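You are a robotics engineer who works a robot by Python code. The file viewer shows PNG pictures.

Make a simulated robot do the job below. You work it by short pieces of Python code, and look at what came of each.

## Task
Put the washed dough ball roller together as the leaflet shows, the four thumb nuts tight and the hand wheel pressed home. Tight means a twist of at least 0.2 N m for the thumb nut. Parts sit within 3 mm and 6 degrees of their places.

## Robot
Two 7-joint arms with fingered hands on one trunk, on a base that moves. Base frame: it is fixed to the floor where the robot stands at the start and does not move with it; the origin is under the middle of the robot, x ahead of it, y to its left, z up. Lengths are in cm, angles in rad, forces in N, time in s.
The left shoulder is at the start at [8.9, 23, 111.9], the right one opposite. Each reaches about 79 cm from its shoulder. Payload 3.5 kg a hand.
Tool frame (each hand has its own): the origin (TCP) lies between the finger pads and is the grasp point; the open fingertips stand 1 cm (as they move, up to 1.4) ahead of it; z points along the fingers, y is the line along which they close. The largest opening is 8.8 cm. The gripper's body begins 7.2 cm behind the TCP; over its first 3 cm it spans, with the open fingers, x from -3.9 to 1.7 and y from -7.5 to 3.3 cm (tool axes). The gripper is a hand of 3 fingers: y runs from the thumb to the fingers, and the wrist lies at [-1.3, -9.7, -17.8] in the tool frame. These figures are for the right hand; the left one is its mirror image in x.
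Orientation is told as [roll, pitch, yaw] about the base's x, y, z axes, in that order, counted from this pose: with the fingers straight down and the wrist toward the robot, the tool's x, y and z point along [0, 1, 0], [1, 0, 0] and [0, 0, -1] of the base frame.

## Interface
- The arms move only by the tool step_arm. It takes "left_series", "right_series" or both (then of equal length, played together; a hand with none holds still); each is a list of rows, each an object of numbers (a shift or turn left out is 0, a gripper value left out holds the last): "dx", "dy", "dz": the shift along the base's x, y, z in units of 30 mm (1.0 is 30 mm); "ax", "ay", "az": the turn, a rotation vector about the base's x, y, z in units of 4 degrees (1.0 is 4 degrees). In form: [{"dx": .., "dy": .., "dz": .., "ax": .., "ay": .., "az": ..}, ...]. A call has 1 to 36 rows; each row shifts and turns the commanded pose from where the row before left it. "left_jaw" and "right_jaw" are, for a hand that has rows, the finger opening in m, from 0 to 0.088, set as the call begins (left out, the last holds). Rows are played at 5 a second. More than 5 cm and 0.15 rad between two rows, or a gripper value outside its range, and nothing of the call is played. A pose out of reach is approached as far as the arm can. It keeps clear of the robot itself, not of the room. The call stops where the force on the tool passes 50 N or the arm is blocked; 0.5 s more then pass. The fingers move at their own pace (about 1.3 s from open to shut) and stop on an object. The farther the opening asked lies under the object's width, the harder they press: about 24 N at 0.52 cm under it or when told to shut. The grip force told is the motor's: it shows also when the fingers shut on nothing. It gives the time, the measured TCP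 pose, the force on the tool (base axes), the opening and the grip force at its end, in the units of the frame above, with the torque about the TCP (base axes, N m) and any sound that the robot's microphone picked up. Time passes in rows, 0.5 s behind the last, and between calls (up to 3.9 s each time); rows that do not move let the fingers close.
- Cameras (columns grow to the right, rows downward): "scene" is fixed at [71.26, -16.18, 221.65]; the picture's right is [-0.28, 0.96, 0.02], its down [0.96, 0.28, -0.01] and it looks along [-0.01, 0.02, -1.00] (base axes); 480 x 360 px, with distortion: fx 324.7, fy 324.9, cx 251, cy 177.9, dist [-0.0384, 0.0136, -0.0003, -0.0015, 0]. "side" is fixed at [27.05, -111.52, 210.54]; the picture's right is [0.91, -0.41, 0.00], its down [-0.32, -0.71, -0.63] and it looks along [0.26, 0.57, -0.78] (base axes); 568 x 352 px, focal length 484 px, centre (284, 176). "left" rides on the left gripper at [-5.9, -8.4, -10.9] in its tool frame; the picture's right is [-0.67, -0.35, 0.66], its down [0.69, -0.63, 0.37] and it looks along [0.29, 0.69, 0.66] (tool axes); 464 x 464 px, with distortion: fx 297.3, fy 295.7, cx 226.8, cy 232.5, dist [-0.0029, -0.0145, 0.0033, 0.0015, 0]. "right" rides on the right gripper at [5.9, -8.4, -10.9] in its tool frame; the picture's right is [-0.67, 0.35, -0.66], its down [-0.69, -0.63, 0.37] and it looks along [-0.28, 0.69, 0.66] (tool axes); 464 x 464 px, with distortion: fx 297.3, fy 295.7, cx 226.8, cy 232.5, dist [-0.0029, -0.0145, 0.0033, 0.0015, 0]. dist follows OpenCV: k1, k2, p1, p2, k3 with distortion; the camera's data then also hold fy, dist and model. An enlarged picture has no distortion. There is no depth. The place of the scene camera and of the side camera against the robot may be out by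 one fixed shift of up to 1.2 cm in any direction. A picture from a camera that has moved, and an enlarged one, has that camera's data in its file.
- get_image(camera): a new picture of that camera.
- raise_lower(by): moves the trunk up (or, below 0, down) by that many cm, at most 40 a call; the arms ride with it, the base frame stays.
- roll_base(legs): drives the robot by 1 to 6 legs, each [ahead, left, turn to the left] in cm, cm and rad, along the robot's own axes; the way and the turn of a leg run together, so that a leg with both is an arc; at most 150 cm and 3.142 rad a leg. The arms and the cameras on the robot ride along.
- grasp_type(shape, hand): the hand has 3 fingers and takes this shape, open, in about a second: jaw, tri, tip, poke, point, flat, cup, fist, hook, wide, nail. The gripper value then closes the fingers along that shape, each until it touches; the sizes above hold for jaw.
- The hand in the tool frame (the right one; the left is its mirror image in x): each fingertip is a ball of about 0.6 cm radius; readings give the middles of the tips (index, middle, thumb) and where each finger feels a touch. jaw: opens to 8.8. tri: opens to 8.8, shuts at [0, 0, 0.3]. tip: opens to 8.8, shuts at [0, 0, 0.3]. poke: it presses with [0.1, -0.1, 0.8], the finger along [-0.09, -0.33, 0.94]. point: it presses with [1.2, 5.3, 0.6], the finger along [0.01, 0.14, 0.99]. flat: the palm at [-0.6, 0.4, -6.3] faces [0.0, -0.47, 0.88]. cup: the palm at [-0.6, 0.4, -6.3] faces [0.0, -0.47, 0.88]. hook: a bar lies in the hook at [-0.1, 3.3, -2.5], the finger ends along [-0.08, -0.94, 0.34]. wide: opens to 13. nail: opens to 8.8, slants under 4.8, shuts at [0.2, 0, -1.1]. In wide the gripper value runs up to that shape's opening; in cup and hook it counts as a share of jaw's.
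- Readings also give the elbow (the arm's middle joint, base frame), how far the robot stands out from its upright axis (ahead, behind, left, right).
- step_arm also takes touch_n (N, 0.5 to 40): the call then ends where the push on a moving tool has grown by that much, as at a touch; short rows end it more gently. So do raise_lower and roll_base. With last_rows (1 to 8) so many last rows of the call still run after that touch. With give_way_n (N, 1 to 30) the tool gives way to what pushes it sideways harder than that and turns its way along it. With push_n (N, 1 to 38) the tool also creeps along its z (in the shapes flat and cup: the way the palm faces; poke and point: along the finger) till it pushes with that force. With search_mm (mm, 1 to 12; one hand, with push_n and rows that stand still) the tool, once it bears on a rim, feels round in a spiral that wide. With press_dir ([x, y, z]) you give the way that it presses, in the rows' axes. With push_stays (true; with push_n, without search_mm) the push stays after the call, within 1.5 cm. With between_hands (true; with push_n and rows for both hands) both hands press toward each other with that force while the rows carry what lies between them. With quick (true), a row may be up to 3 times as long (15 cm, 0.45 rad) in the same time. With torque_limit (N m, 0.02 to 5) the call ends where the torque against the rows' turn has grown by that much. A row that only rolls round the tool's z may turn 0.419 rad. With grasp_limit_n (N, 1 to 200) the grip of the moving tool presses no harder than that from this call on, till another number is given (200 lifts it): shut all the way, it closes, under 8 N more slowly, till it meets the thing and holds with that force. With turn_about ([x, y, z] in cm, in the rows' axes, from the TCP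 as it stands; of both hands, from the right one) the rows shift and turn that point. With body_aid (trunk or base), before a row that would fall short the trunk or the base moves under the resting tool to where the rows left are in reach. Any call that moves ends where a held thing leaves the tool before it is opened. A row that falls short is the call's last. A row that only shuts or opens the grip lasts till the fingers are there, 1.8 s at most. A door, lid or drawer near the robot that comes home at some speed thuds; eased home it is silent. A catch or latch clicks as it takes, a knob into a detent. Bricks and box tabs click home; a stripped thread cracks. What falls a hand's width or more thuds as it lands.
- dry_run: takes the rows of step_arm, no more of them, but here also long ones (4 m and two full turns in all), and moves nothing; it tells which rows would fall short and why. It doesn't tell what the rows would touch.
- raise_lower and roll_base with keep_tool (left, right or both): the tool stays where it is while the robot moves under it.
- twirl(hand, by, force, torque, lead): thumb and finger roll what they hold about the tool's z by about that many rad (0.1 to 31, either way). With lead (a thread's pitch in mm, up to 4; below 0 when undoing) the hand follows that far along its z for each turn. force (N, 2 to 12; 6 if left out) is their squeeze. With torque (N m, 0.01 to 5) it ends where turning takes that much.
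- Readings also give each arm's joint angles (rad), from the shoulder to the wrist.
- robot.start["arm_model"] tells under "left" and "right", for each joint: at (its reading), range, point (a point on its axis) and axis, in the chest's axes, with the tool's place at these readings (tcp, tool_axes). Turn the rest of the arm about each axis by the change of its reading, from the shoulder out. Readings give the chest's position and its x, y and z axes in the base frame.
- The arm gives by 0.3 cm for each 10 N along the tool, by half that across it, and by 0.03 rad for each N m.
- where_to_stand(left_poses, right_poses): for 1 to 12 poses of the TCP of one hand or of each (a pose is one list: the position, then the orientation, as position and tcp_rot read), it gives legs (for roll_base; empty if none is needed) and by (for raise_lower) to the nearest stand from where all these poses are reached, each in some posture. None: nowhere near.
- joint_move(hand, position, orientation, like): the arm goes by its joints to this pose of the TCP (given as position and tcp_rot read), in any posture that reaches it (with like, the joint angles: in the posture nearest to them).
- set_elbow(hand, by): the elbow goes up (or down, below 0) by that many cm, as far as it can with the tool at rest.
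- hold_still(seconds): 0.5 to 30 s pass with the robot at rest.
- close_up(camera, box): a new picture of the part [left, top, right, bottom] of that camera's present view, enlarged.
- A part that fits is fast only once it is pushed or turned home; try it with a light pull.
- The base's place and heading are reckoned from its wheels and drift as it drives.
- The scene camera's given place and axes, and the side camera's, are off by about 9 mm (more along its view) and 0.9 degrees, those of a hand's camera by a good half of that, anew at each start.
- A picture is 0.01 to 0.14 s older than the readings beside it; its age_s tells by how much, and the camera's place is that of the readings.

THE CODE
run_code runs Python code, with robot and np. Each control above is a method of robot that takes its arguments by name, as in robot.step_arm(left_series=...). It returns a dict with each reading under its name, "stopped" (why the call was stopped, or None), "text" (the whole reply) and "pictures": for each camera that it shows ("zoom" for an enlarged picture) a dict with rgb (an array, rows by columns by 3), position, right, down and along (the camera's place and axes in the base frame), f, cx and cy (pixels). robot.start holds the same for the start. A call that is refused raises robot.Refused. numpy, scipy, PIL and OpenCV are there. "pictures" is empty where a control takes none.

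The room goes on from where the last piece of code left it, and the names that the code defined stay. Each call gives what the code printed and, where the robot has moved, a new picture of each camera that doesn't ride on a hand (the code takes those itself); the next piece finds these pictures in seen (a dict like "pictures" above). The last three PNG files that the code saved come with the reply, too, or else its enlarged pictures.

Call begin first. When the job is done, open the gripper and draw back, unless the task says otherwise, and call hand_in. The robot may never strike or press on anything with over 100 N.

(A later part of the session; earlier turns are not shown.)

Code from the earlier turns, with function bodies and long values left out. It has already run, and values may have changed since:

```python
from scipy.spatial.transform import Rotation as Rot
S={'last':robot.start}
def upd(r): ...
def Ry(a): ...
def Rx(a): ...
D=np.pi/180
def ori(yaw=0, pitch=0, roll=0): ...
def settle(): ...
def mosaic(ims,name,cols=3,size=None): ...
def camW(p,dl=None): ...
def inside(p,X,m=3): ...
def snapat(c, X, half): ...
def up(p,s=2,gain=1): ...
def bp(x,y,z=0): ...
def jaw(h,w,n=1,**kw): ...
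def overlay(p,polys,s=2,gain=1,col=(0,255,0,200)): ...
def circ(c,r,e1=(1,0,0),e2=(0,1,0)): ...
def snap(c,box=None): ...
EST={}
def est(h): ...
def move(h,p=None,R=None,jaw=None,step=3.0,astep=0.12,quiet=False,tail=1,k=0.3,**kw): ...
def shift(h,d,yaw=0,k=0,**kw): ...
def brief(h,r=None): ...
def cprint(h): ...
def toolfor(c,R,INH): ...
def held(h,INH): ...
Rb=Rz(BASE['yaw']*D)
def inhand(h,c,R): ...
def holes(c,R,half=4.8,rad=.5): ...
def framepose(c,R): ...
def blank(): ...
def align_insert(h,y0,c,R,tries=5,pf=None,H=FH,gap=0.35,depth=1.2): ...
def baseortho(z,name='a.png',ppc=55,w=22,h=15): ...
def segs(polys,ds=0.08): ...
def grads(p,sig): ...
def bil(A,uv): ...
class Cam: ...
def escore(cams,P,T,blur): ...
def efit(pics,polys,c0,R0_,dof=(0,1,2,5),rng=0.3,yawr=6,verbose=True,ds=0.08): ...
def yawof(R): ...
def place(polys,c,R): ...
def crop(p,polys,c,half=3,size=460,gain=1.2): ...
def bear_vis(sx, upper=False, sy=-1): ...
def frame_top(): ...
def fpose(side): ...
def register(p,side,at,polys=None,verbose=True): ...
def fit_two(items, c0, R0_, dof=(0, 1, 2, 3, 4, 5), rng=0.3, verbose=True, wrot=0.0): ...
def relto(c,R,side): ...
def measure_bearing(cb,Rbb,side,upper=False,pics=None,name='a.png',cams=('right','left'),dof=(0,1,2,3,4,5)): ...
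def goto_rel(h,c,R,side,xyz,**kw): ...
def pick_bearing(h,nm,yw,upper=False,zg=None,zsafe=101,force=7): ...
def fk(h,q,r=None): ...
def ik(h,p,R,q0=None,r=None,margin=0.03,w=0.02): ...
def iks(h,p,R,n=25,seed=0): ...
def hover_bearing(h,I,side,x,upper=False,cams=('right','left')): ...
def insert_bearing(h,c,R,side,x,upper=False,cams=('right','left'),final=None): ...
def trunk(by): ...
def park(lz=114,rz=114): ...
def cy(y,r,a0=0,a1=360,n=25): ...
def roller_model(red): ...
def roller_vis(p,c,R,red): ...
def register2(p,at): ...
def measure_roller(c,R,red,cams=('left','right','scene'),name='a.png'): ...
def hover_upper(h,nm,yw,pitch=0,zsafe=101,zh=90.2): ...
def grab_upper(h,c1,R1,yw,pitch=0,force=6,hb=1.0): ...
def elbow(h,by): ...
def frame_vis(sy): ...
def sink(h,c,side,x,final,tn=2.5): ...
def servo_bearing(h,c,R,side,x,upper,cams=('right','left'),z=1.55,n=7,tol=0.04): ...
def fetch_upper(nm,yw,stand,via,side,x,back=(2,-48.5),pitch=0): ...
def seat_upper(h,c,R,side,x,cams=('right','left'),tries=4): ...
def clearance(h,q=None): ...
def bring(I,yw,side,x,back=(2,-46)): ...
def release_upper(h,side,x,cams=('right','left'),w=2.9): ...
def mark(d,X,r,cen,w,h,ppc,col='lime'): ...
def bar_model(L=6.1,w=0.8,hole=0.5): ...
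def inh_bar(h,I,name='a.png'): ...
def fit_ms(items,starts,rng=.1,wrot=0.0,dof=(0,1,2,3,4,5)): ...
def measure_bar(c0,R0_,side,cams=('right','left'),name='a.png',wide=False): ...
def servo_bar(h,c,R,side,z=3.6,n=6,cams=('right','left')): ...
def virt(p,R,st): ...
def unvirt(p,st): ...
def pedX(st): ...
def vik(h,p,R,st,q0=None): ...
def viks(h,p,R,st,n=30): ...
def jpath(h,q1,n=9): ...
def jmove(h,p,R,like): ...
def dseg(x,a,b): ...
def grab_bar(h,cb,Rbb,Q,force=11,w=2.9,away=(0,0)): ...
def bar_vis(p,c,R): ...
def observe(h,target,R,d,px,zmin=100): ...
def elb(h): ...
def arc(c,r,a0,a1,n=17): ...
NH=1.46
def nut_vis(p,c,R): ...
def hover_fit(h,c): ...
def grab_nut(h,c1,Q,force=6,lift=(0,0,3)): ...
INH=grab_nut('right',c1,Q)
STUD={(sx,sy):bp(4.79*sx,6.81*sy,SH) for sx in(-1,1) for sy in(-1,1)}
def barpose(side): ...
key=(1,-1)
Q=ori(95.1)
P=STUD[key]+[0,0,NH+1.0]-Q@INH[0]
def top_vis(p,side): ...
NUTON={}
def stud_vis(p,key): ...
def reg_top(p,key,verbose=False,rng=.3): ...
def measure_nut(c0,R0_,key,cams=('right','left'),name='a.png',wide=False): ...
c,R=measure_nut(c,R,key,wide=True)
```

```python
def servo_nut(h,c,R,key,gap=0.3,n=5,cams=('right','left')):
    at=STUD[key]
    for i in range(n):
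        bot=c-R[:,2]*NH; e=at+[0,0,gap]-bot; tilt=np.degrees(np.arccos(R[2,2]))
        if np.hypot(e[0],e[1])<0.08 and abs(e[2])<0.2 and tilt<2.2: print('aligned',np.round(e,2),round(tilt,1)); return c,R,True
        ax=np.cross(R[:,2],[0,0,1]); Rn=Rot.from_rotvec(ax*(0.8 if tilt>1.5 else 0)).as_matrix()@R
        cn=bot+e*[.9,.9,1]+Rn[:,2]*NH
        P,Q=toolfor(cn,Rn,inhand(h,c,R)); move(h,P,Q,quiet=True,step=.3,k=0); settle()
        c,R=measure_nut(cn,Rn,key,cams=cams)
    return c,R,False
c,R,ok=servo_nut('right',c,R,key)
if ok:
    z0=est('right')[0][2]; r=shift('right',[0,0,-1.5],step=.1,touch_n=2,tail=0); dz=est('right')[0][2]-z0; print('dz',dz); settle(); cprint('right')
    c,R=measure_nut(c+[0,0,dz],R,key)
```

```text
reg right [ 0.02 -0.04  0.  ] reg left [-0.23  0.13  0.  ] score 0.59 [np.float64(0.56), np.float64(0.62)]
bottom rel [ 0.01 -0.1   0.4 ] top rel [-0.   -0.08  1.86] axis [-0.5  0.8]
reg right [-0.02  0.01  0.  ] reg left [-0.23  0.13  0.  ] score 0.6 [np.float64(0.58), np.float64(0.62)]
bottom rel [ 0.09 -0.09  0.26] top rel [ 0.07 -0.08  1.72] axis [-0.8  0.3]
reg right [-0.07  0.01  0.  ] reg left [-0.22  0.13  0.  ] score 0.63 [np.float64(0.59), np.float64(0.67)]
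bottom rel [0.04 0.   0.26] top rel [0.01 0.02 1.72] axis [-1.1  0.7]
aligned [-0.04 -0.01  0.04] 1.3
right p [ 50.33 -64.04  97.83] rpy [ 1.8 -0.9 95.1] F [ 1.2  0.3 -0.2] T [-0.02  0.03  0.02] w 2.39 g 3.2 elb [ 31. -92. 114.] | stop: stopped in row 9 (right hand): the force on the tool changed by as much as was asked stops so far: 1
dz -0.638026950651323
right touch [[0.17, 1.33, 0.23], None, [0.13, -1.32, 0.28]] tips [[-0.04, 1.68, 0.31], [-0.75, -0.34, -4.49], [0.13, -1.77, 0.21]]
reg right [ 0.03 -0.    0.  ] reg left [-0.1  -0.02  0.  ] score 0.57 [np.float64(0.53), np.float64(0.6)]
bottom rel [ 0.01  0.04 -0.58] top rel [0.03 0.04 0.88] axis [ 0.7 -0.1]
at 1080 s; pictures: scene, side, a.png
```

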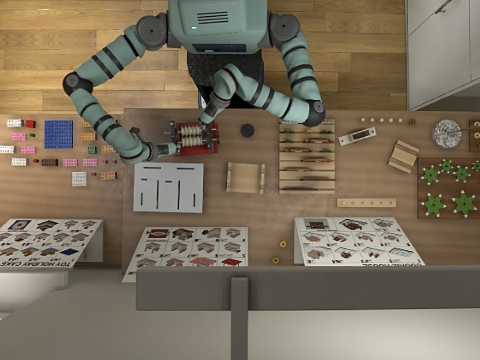

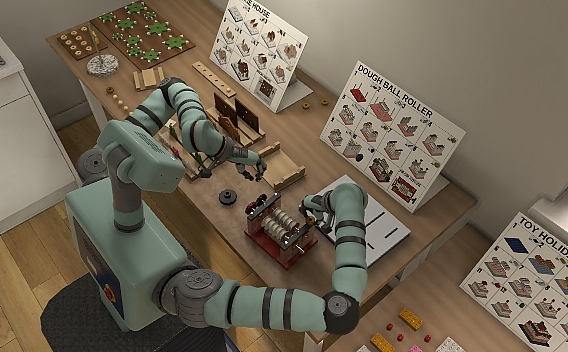

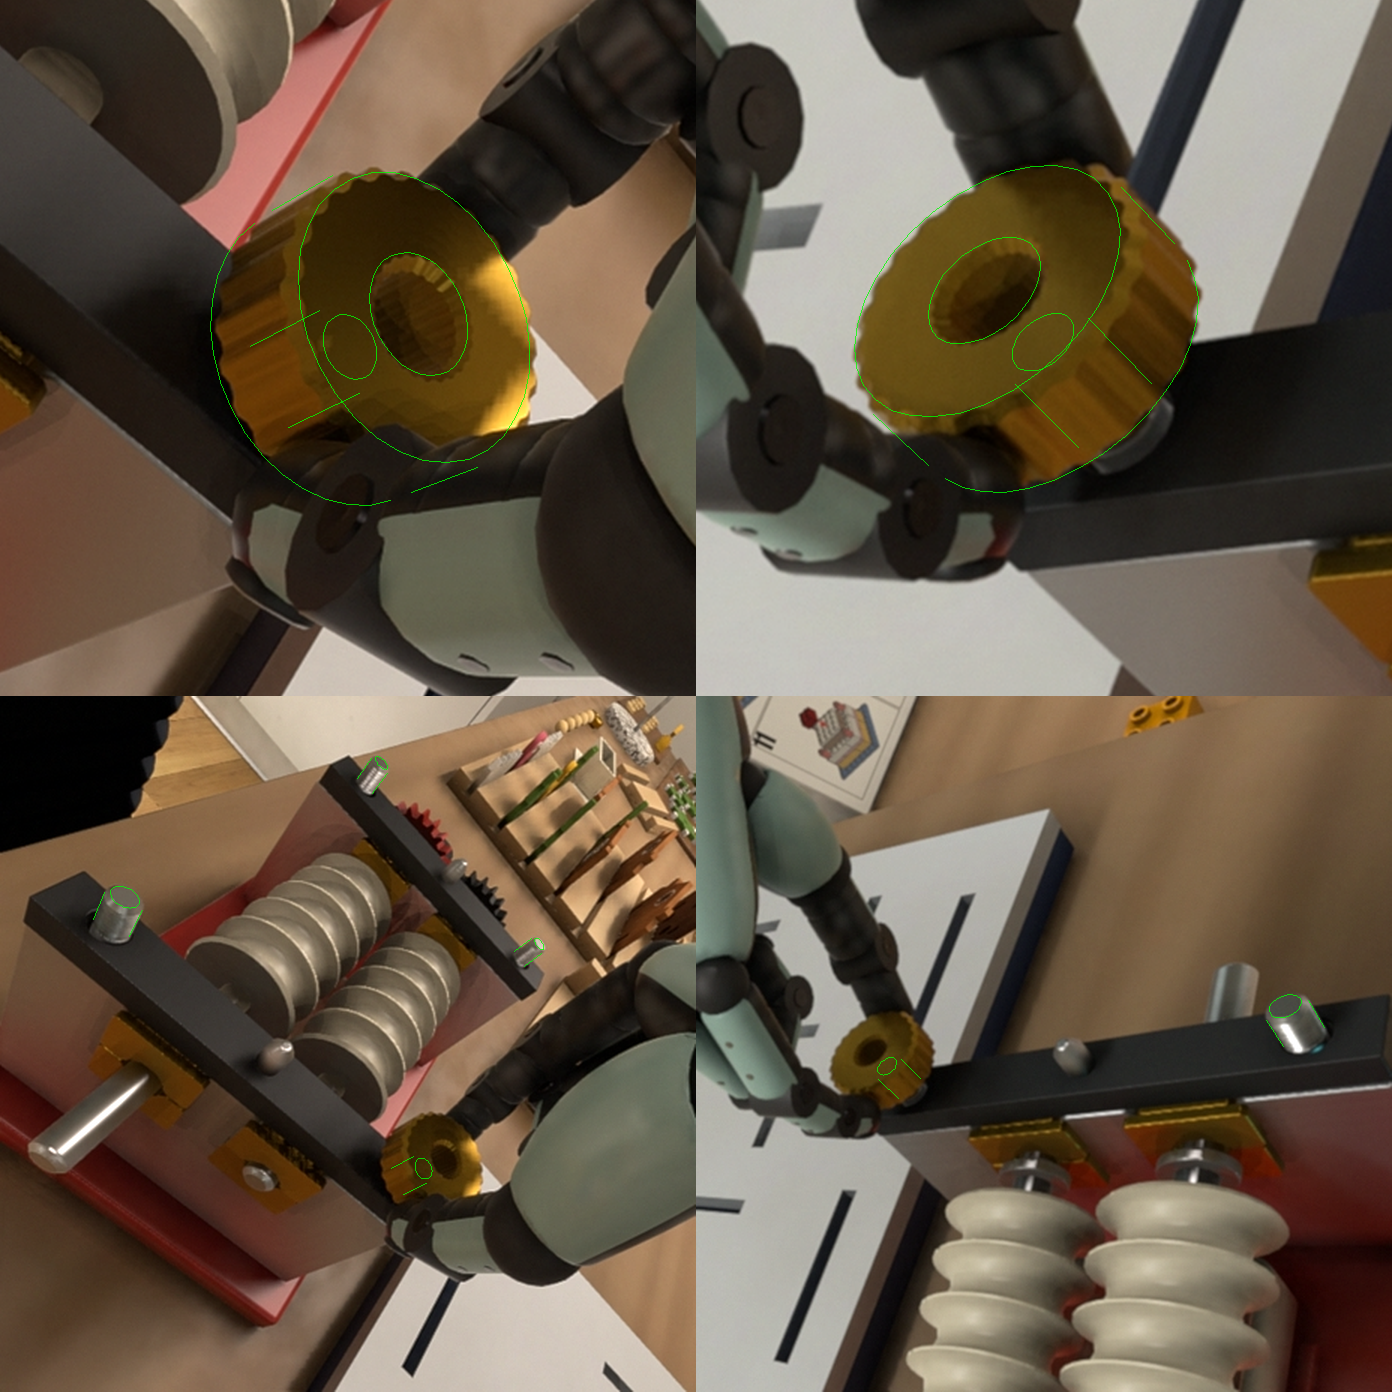

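```python
jaw('right',3.3); settle(); cprint('right')
c,R=measure_nut(c,R,key)
Q=ori(95.1); move('right',[STUD[key][0],STUD[key][1],c[2]-0.22],Q,step=.2,touch_n=2,k=0); settle()
r=upd(robot.twirl(hand='right',by=6.28,force=5,torque=0.1,lead=1.25)); EST.pop('right',None); print(r['text'])
settle(); c,R=measure_nut(c-[0,0,.12],R,key)
```

```text
right touch None tips [[0.06, 2.27, 0.3], [-0.68, -0.26, -4.05], [-0.04, -2.29, 0.41]]
reg right [0.03 0.   0.  ] reg left [-0.23  0.16  0.  ] score 0.65 [np.float64(0.63), np.float64(0.68)]
bottom rel [-0.   -0.07 -0.45] top rel [ 0.02 -0.07  1.01] axis [ 1.  -0.1]
right p [ 50.21 -64.18  97.8 ] rpy [ 0.2  0.  95.1] F [-0.5  0.4  0. ] T [0.   0.01 0.02] w 3.24 g 0.0 elb [ 30. -93. 114.] | stop: None stops so far: 1
time_s: 1105.7
left_position: [53.88, -37.47, 109.42]
left_tcp_rot: [0.003, -0.173, -0.341]
left_ft_force: [0.8, -0.2, 0.3]
left_mean force: [0.02, -0.1, 0.07]
left_ft_torque: [0.0, 0.01, 0.0]
left_gripper_width: 0.53
left_gripper_force: 0.0
left_shape: tri
left_fingertips: [[-0.68, 0.83, 0.3], [0.7, 0.76, 0.19], [0.01, -0.82, 0.24]]
left_joint angles: [1.822, 0.719, -0.857, 2.203, 1.815, -1.944, 1.857]
left_elbow: [42.64, -4.8, 117.12]
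right_position: [65.31, -49.27, 97.69]
right_tcp_rot: [0.003, 0.0, 1.926]
right_ft_force: [-0.1, 0.0, 0.6]
right_mean force: [0.1, -0.09, -0.03]
right_ft_torque: [0.01, -0.01, 0.01]
right_gripper_width: 2.73
right_gripper_force: 0.1
right_shape: tip
right_fingertips: [[0.82, 2.15, 0.31], [-0.63, -0.1, -4.12], [-0.85, -2.05, 0.36]]
right_joint angles: [1.513, 1.333, -1.126, 1.798, 2.604, -1.408, -0.525]
right_elbow: [53.6, -81.91, 114.4]
trunk travel left (down, up): [-17.8, 27.6]
robot x, y, heading: [14.38, -44.45, 0.278]
stands out: [56.0, 25.9, 37.3, 53.8]
chest position: [17.3, -43.54, 109.87]
chest axes: [[0.9425, 0.2649, -0.204], [-0.2704, 0.9628, 0.0009], [0.1966, 0.0543, 0.979]]
stops so far: 1
fingers rolled: 6.266
strokes: 10
reg right [-0.03 -0.02  0.  ] reg left [-0.08 -0.06  0.  ] score 0.55 [np.float64(0.57), np.float64(0.54)]
bottom rel [ 0.01  0.06 -0.76] top rel [0.08 0.04 0.7 ] axis [ 2.9 -0.8]
at 1106 s; pictures: scene, side, a.png
```

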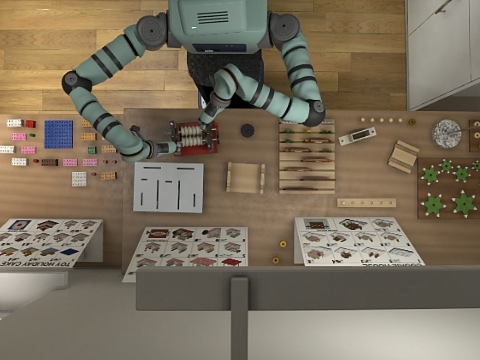

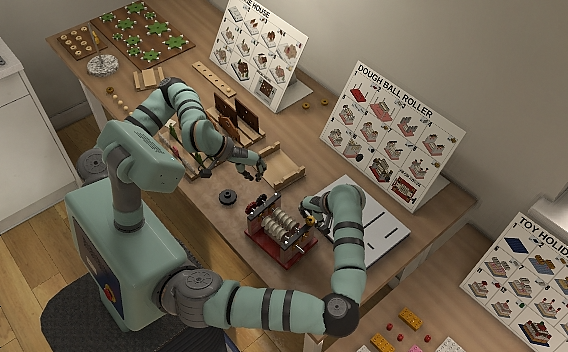

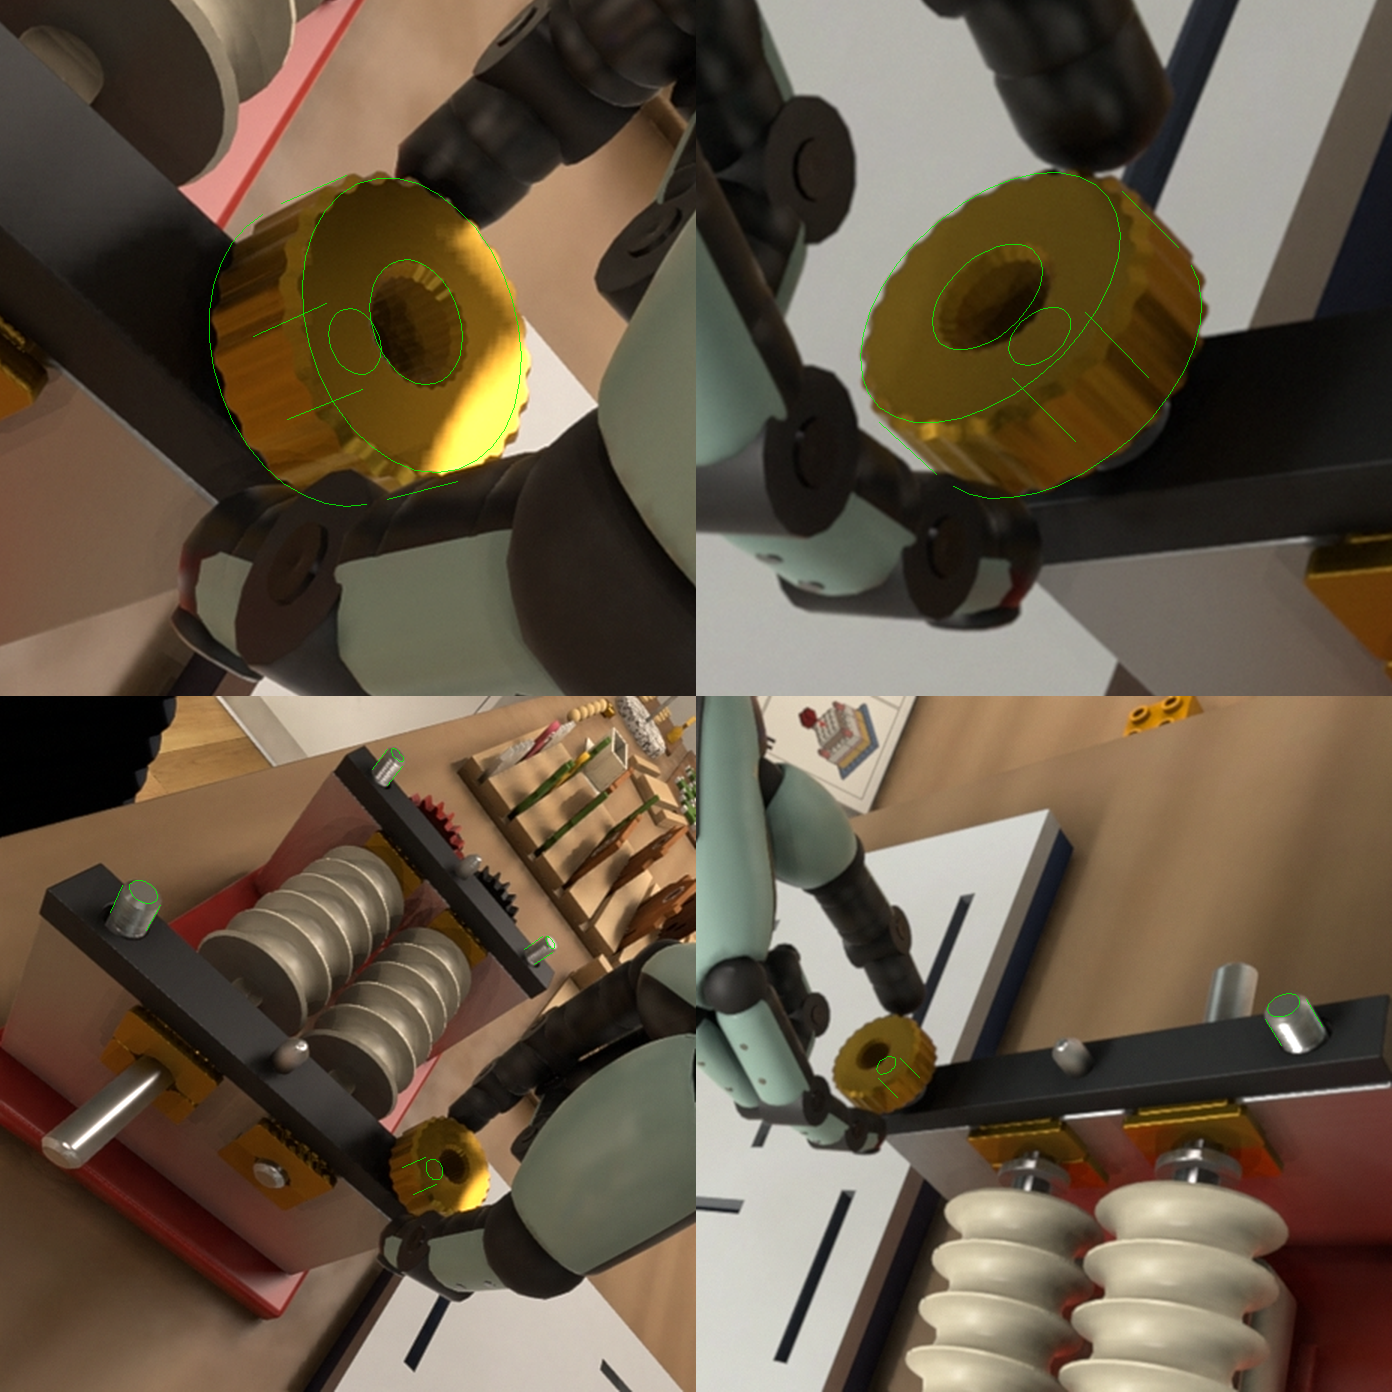

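```python
def tw(h,**kw):
    r=upd(robot.twirl(hand=h,**kw)); EST.pop(h,None)
    L=r['text'].split('\n'); i=[k for k,l in enumerate(L) if l.startswith('chest axes')][0]
    print(' | '.join(L[i+1:])); brief(h); return r
r=tw('right',by=18.8,force=5,torque=0.08,lead=1.25)
settle(); c,R=measure_nut(c-[0,0,.37],np.eye(3),key)
```

```text
stops so far: 1 | fingers rolled: 14.312 | strokes: 20 | stopped: the twist at the wrist rose to the torque asked for
right p [ 50.17 -64.23  97.45] rpy [ 0.2 -0.3 94.5] F [-0.3  0.1  0.3] T [0.02 0.03 0.  ] w 4.27 g 0.1 elb [ 30. -93. 114.] | stop: the twist at the wrist rose to the torque asked for stops so far: 1 fingers rolled: 14.312 strokes: 20 stopped: the twist at the wrist rose to the torque asked for
reg right [ 0.01 -0.02  0.  ] reg left [-0.08 -0.07  0.  ] score 0.59 [np.float64(0.58), np.float64(0.59)]
bottom rel [ 0.02  0.04 -1.11] top rel [0.08 0.03 0.35] axis [ 2.6 -0.4]
at 1158 s; pictures: scene, side, a.png
```

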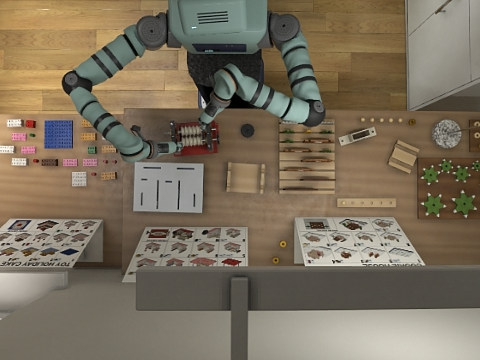

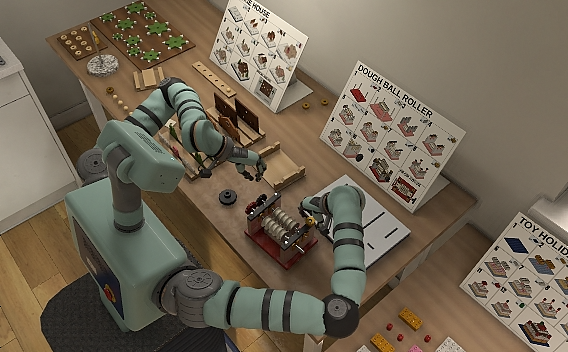

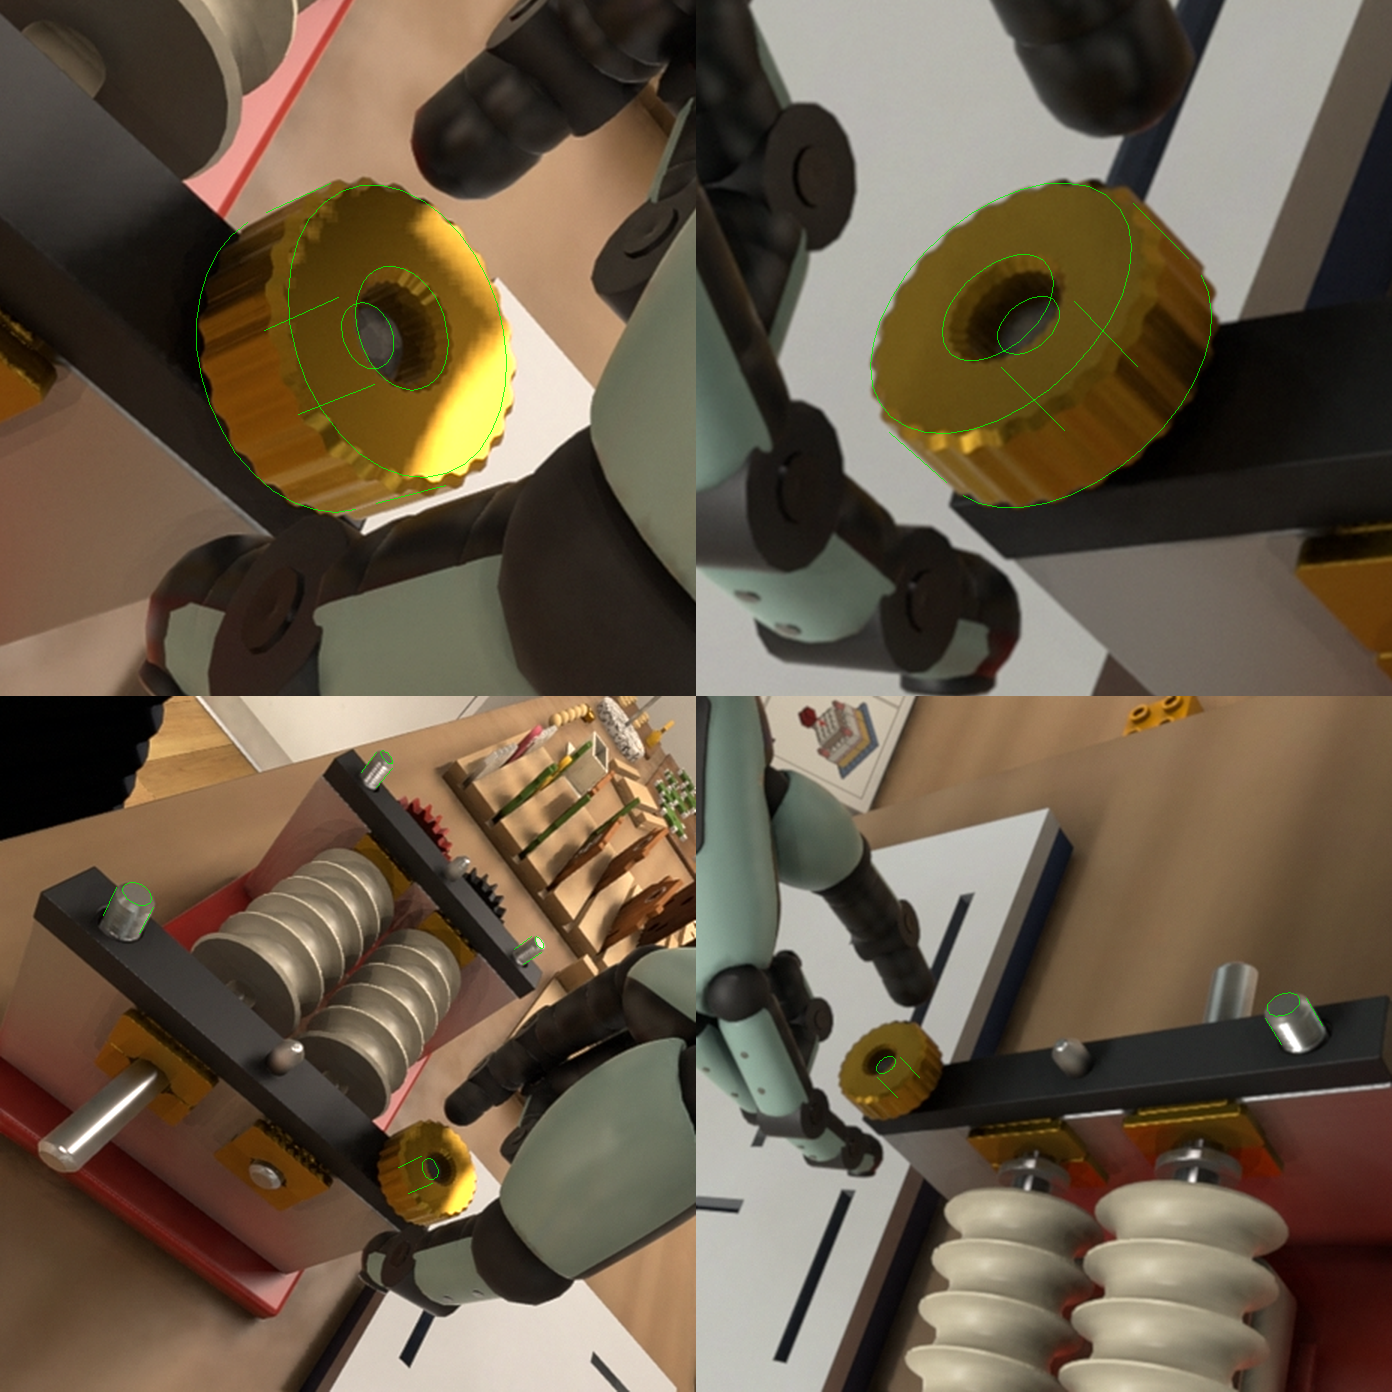

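```python
pL0=snapat('left',c,2.2)
r=tw('right',by=6.28,force=8,torque=0.16,lead=1.5)
settle(); pL1=snapat('left',c,2.2)
c,R=measure_nut(c,np.eye(3),key,name='b.png'); mosaic([up(pL0,1.5,1.4),up(pL1,1.5,1.4)],'a.png')
```

```text
stops so far: 1 | fingers rolled: 1.71 | strokes: 4 | stopped: the twist at the wrist rose to the torque asked for
right p [ 49.96 -64.22  97.54] rpy [ 0.3 -0.1 36.3] F [ 0.4 -0.2 -0.2] T [-0.    0.02  0.02] w 2.89 g 0.0 elb [ 27. -95. 117.] | stop: the twist at the wrist rose to the torque asked for stops so far: 1 fingers rolled: 1.71 strokes: 4 stopped: the twist at the wrist rose to the torque asked for
reg right [-0.04 -0.08  0.  ] reg left [-0.08 -0.06  0.  ] score 0.62 [np.float64(0.53), np.float64(0.71)]
bottom rel [ 0.06  0.   -1.14] top rel [0.06 0.   0.32] axis [-0.1 -0.1]
at 1184 s; pictures: scene, side, b.png, a.png
```

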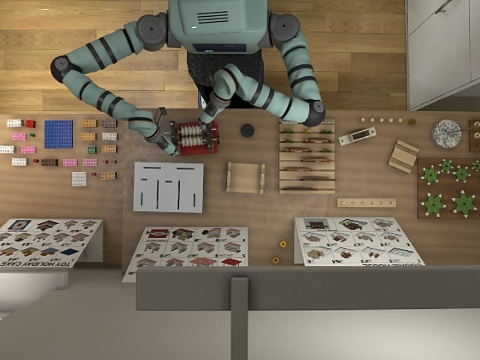

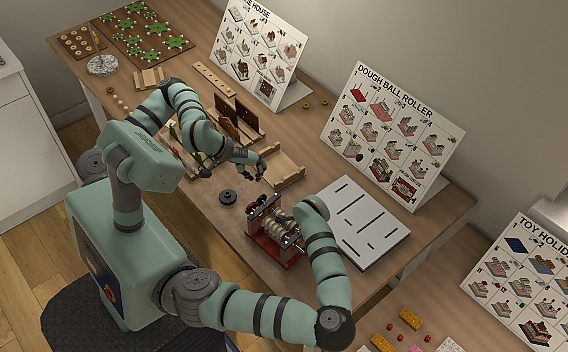

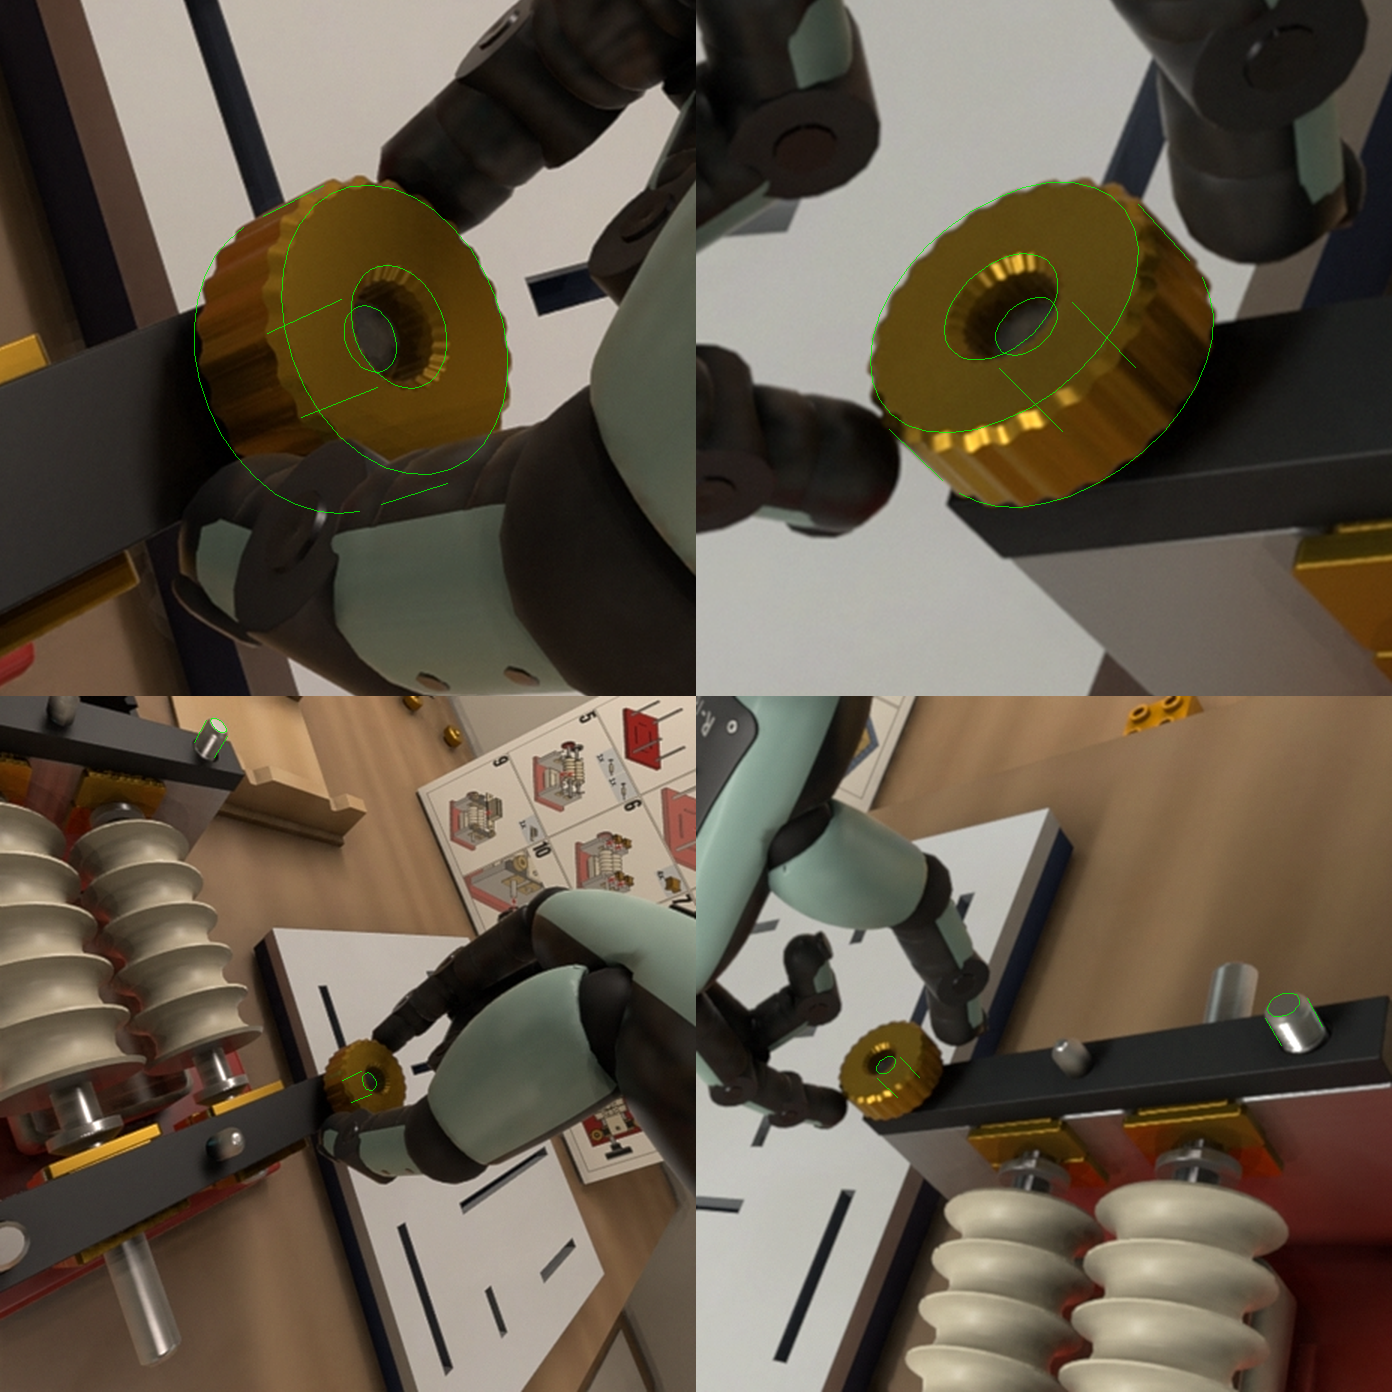

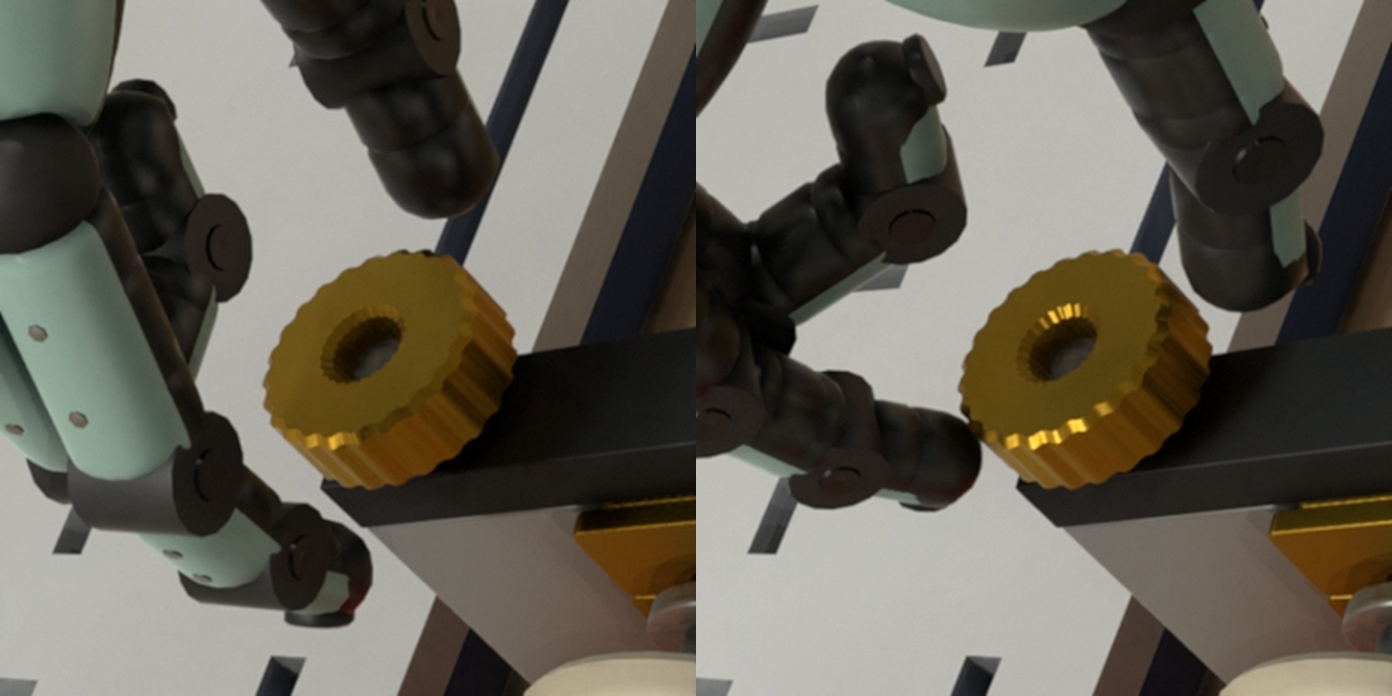

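```python
NH=1.6
jaw('right',3.8); P=np.array([STUD[key][0],STUD[key][1],c[2]-0.1])
move('right',P,ori(95.1),k=0); settle()
pL0=snapat('left',c,2.2)
r=tw('right',by=3.0,force=12,torque=0.3,lead=1.5); print(r.get('sound'),r.get('sounds'))
settle(); pL1=snapat('left',c,2.2); mosaic([up(pL0,1.5,1.4),up(pL1,1.5,1.4)],'a.png')
```

```text
right p [ 50.39 -64.2   97.31] rpy [ 0.2 -0.6 95.3] F [-0.1 -0.2 -0.9] T [-0.03 -0.   -0.02] w 3.68 g 0.1 elb [ 31. -93. 113.] | stop: None stops so far: 1
stops so far: 1 | fingers rolled: 3.002 | strokes: 4
right p [ 51.9  -65.97  97.5 ] rpy [  0.   -0.3 -18.8] F [ 11.9 -15.8   2.3] T [-0.08  0.07  0.26] w 2.94 g 0.0 elb [ 32. -90. 117.] | stop: None stops so far: 1 fingers rolled: 3.002 strokes: 4
None None
at 1207 s; pictures: scene, side, a.png
```

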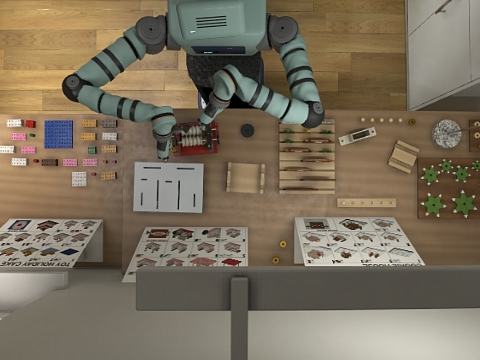

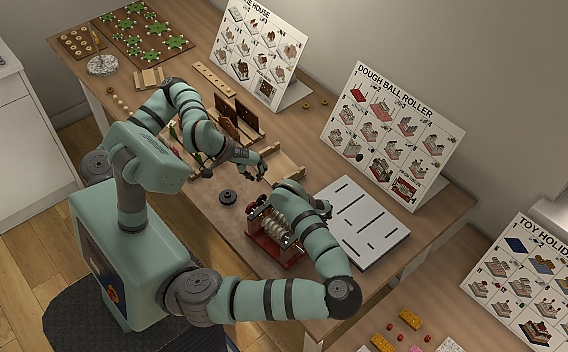

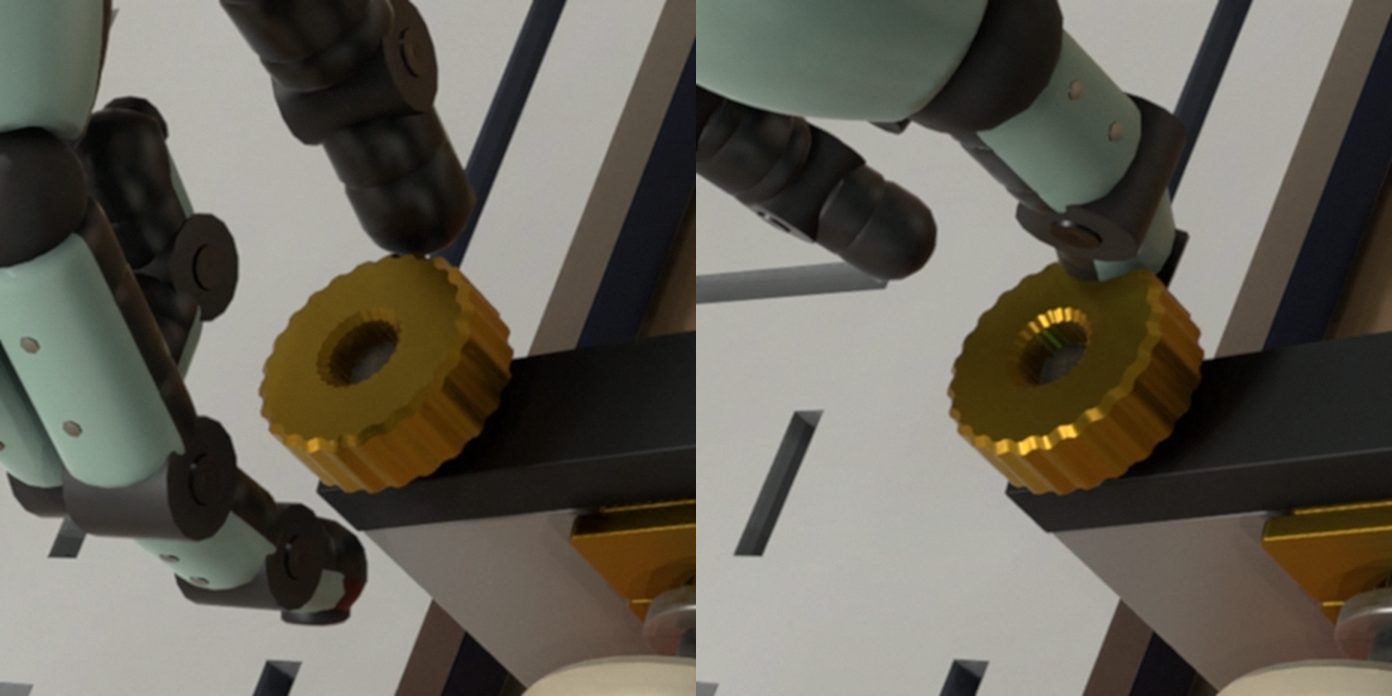

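```python
print(S['last']['text'])
brief('left'); brief('right')
ps=snapat('scene',bp(0,-2,14),14); pd=snapat('side',bp(0,-2,16),14); pl=snap('left'); pr=snap('right')
mosaic([up(ps,1.6,1.2),up(pd,1.5,1.3),up(pl,1.5,1.3),up(pr,1.5,1.3)],'a.png',2)
```

```text
time_s: 1207.4
left_position: [54.11, -37.51, 109.46]
left_tcp_rot: [0.003, -0.17, -0.342]
left_ft_force: [0.1, -0.8, -0.4]
left_mean force: [-0.18, -0.03, 0.35]
left_ft_torque: [-0.01, -0.03, 0.0]
left_gripper_width: 0.53
left_gripper_force: 0.0
left_shape: tri
left_fingertips: [[-0.68, 0.83, 0.3], [0.7, 0.76, 0.19], [0.01, -0.82, 0.24]]
left_joint angles: [1.845, 0.731, -0.85, 2.21, 1.84, -1.951, 1.869]
left_elbow: [42.5, -4.7, 117.1]
right_position: [67.26, -50.36, 97.56]
right_tcp_rot: [0.001, -0.004, -0.063]
right_ft_force: [23.3, -11.8, 5.2]
right_mean force: [24.79, -12.77, 4.78]
right_ft_torque: [-0.11, 0.2, 0.26]
right_gripper_width: 2.99
right_gripper_force: 0.2
right_shape: tip
right_fingertips: [[-0.07, 1.97, 0.39], [-0.67, -0.29, -3.97], [-0.61, -1.66, 0.19]]
right_touch: [-, -, [-0.31, -2.25, 0.2]]
right_joint angles: [1.751, 1.293, -1.295, 2.25, 1.758, -1.911, 2.316]
right_elbow: [54.49, -79.33, 117.21]
trunk travel left (down, up): [-17.4, 28.1]
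robot x, y, heading: [14.39, -44.45, 0.278]
stands out: [53.7, 25.9, 37.1, 51.9]
chest position: [18.08, -43.71, 109.37]
chest axes: [[0.9401, 0.2651, -0.2142], [-0.2704, 0.9627, 0.0044], [0.2074, 0.0538, 0.9768]]
stops so far: 1
left p [ 42.39 -50.   109.46] rpy [  0.2  -9.7 -34.8] F [-0.2  0.   0.3] T [-0.02 -0.03  0.  ] w 0.53 g 0.0 elb [ 40. -15. 117.] | stop: None stops so far: 1
right p [ 51.7  -65.85  97.56] rpy [  0.1  -0.2 -18.8] F [ 20.6 -18.8   4.8] T [-0.05  0.22  0.26] w 2.99 g 0.2 elb [ 32. -90. 117.] | stop: None stops so far: 1
at 1207 s; pictures: a.png
```

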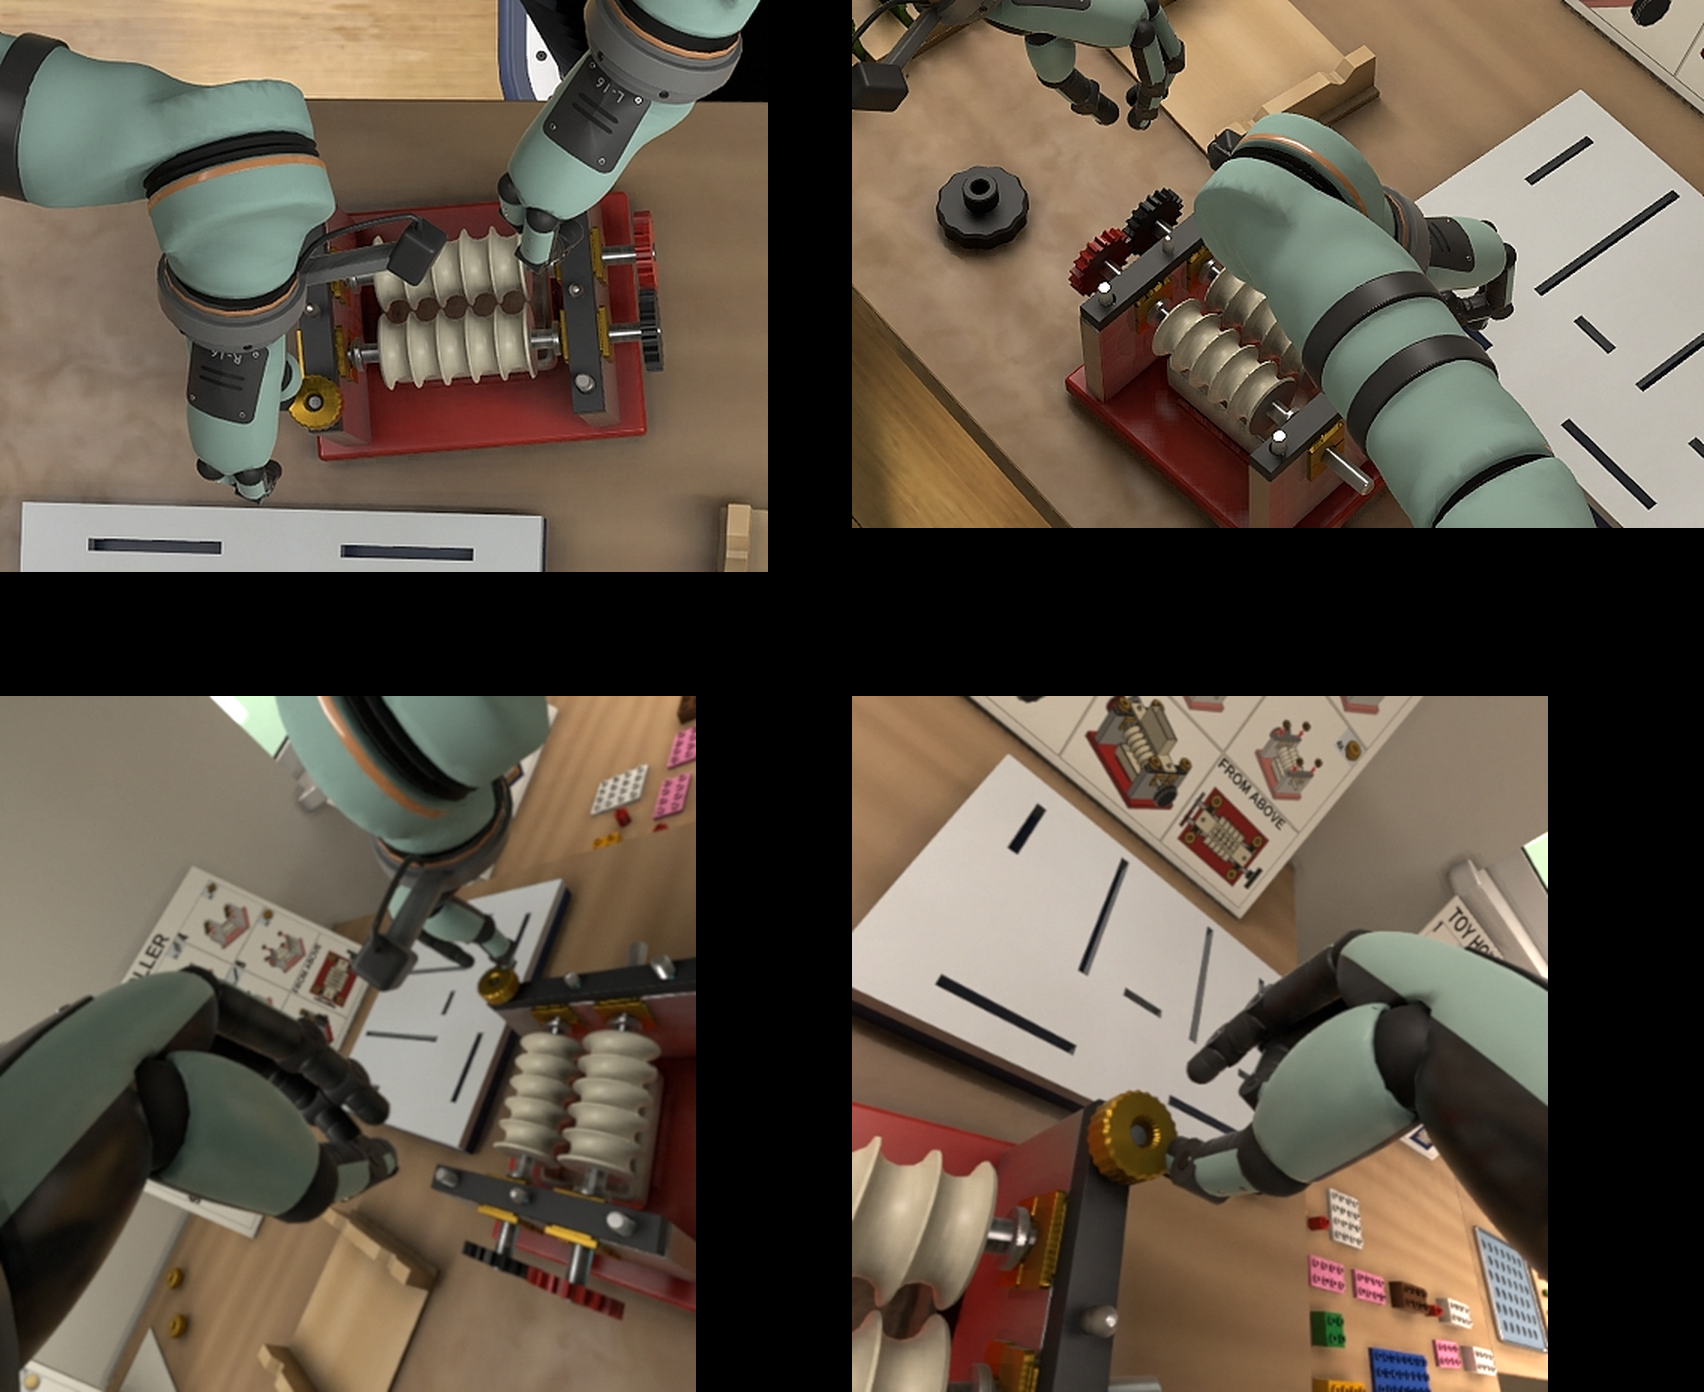

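```python
EST.pop('right',None)
shift('right',[0.6,-0.7,0],step=.25); settle(); brief('right'); cprint('right')
shift('right',[0.2,-0.5,0],step=.25); shift('right',[0,0,4],step=1); settle(); cprint('right')
ps=snapat('scene',bp(0,0,9),9); W_=top_vis(ps,1)+top_vis(ps,-1)
mosaic([overlay(ps,W_,2,1.3),up(snapat('left',c,2.2),1.5,1.4)],'a.png')
```

```text
right p [ 51.92 -66.35  97.35] rpy [  0.2  -0.2 -18.9] F [ 9.2 -9.   1. ] T [0.03 0.02 0.14] w 3.33 g 0.0 elb [ 32. -91. 117.] | stop: None stops so far: 1
right p [ 51.88 -66.36  97.32] rpy [  0.2  -0.2 -18.9] F [ 8.5 -9.  -0.3] T [0.03 0.02 0.18] w 3.33 g 0.0 elb [ 32. -91. 117.] | stop: None stops so far: 1
right touch [None, None, [0.12, -2.68, -0.11]] tips [[-0.07, 1.97, 0.39], [-0.67, -0.29, -3.97], [-0.36, -2.13, -0.13]]
right p [ 51.93 -66.47  97.5 ] rpy [  0.4   0.1 -19. ] F [ 1.3 -5.2  5. ] T [0.04 0.12 0.09] w 2.95 g 0.0 elb [ 31. -91. 117.] | stop: None stops so far: 1
right p [ 51.68 -66.43 101.45] rpy [  0.    0.2 -18.8] F [ 0.1  0.1 -0.1] T [ 0.01  0.01 -0.02] w 2.68 g 0.0 elb [ 31. -91. 119.] | stop: None stops so far: 1
right touch None tips [[-0.07, 1.97, 0.39], [-0.67, -0.29, -3.97], [-0.02, -2.09, 0.32]]
at 1213 s; pictures: scene, side, a.png
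```

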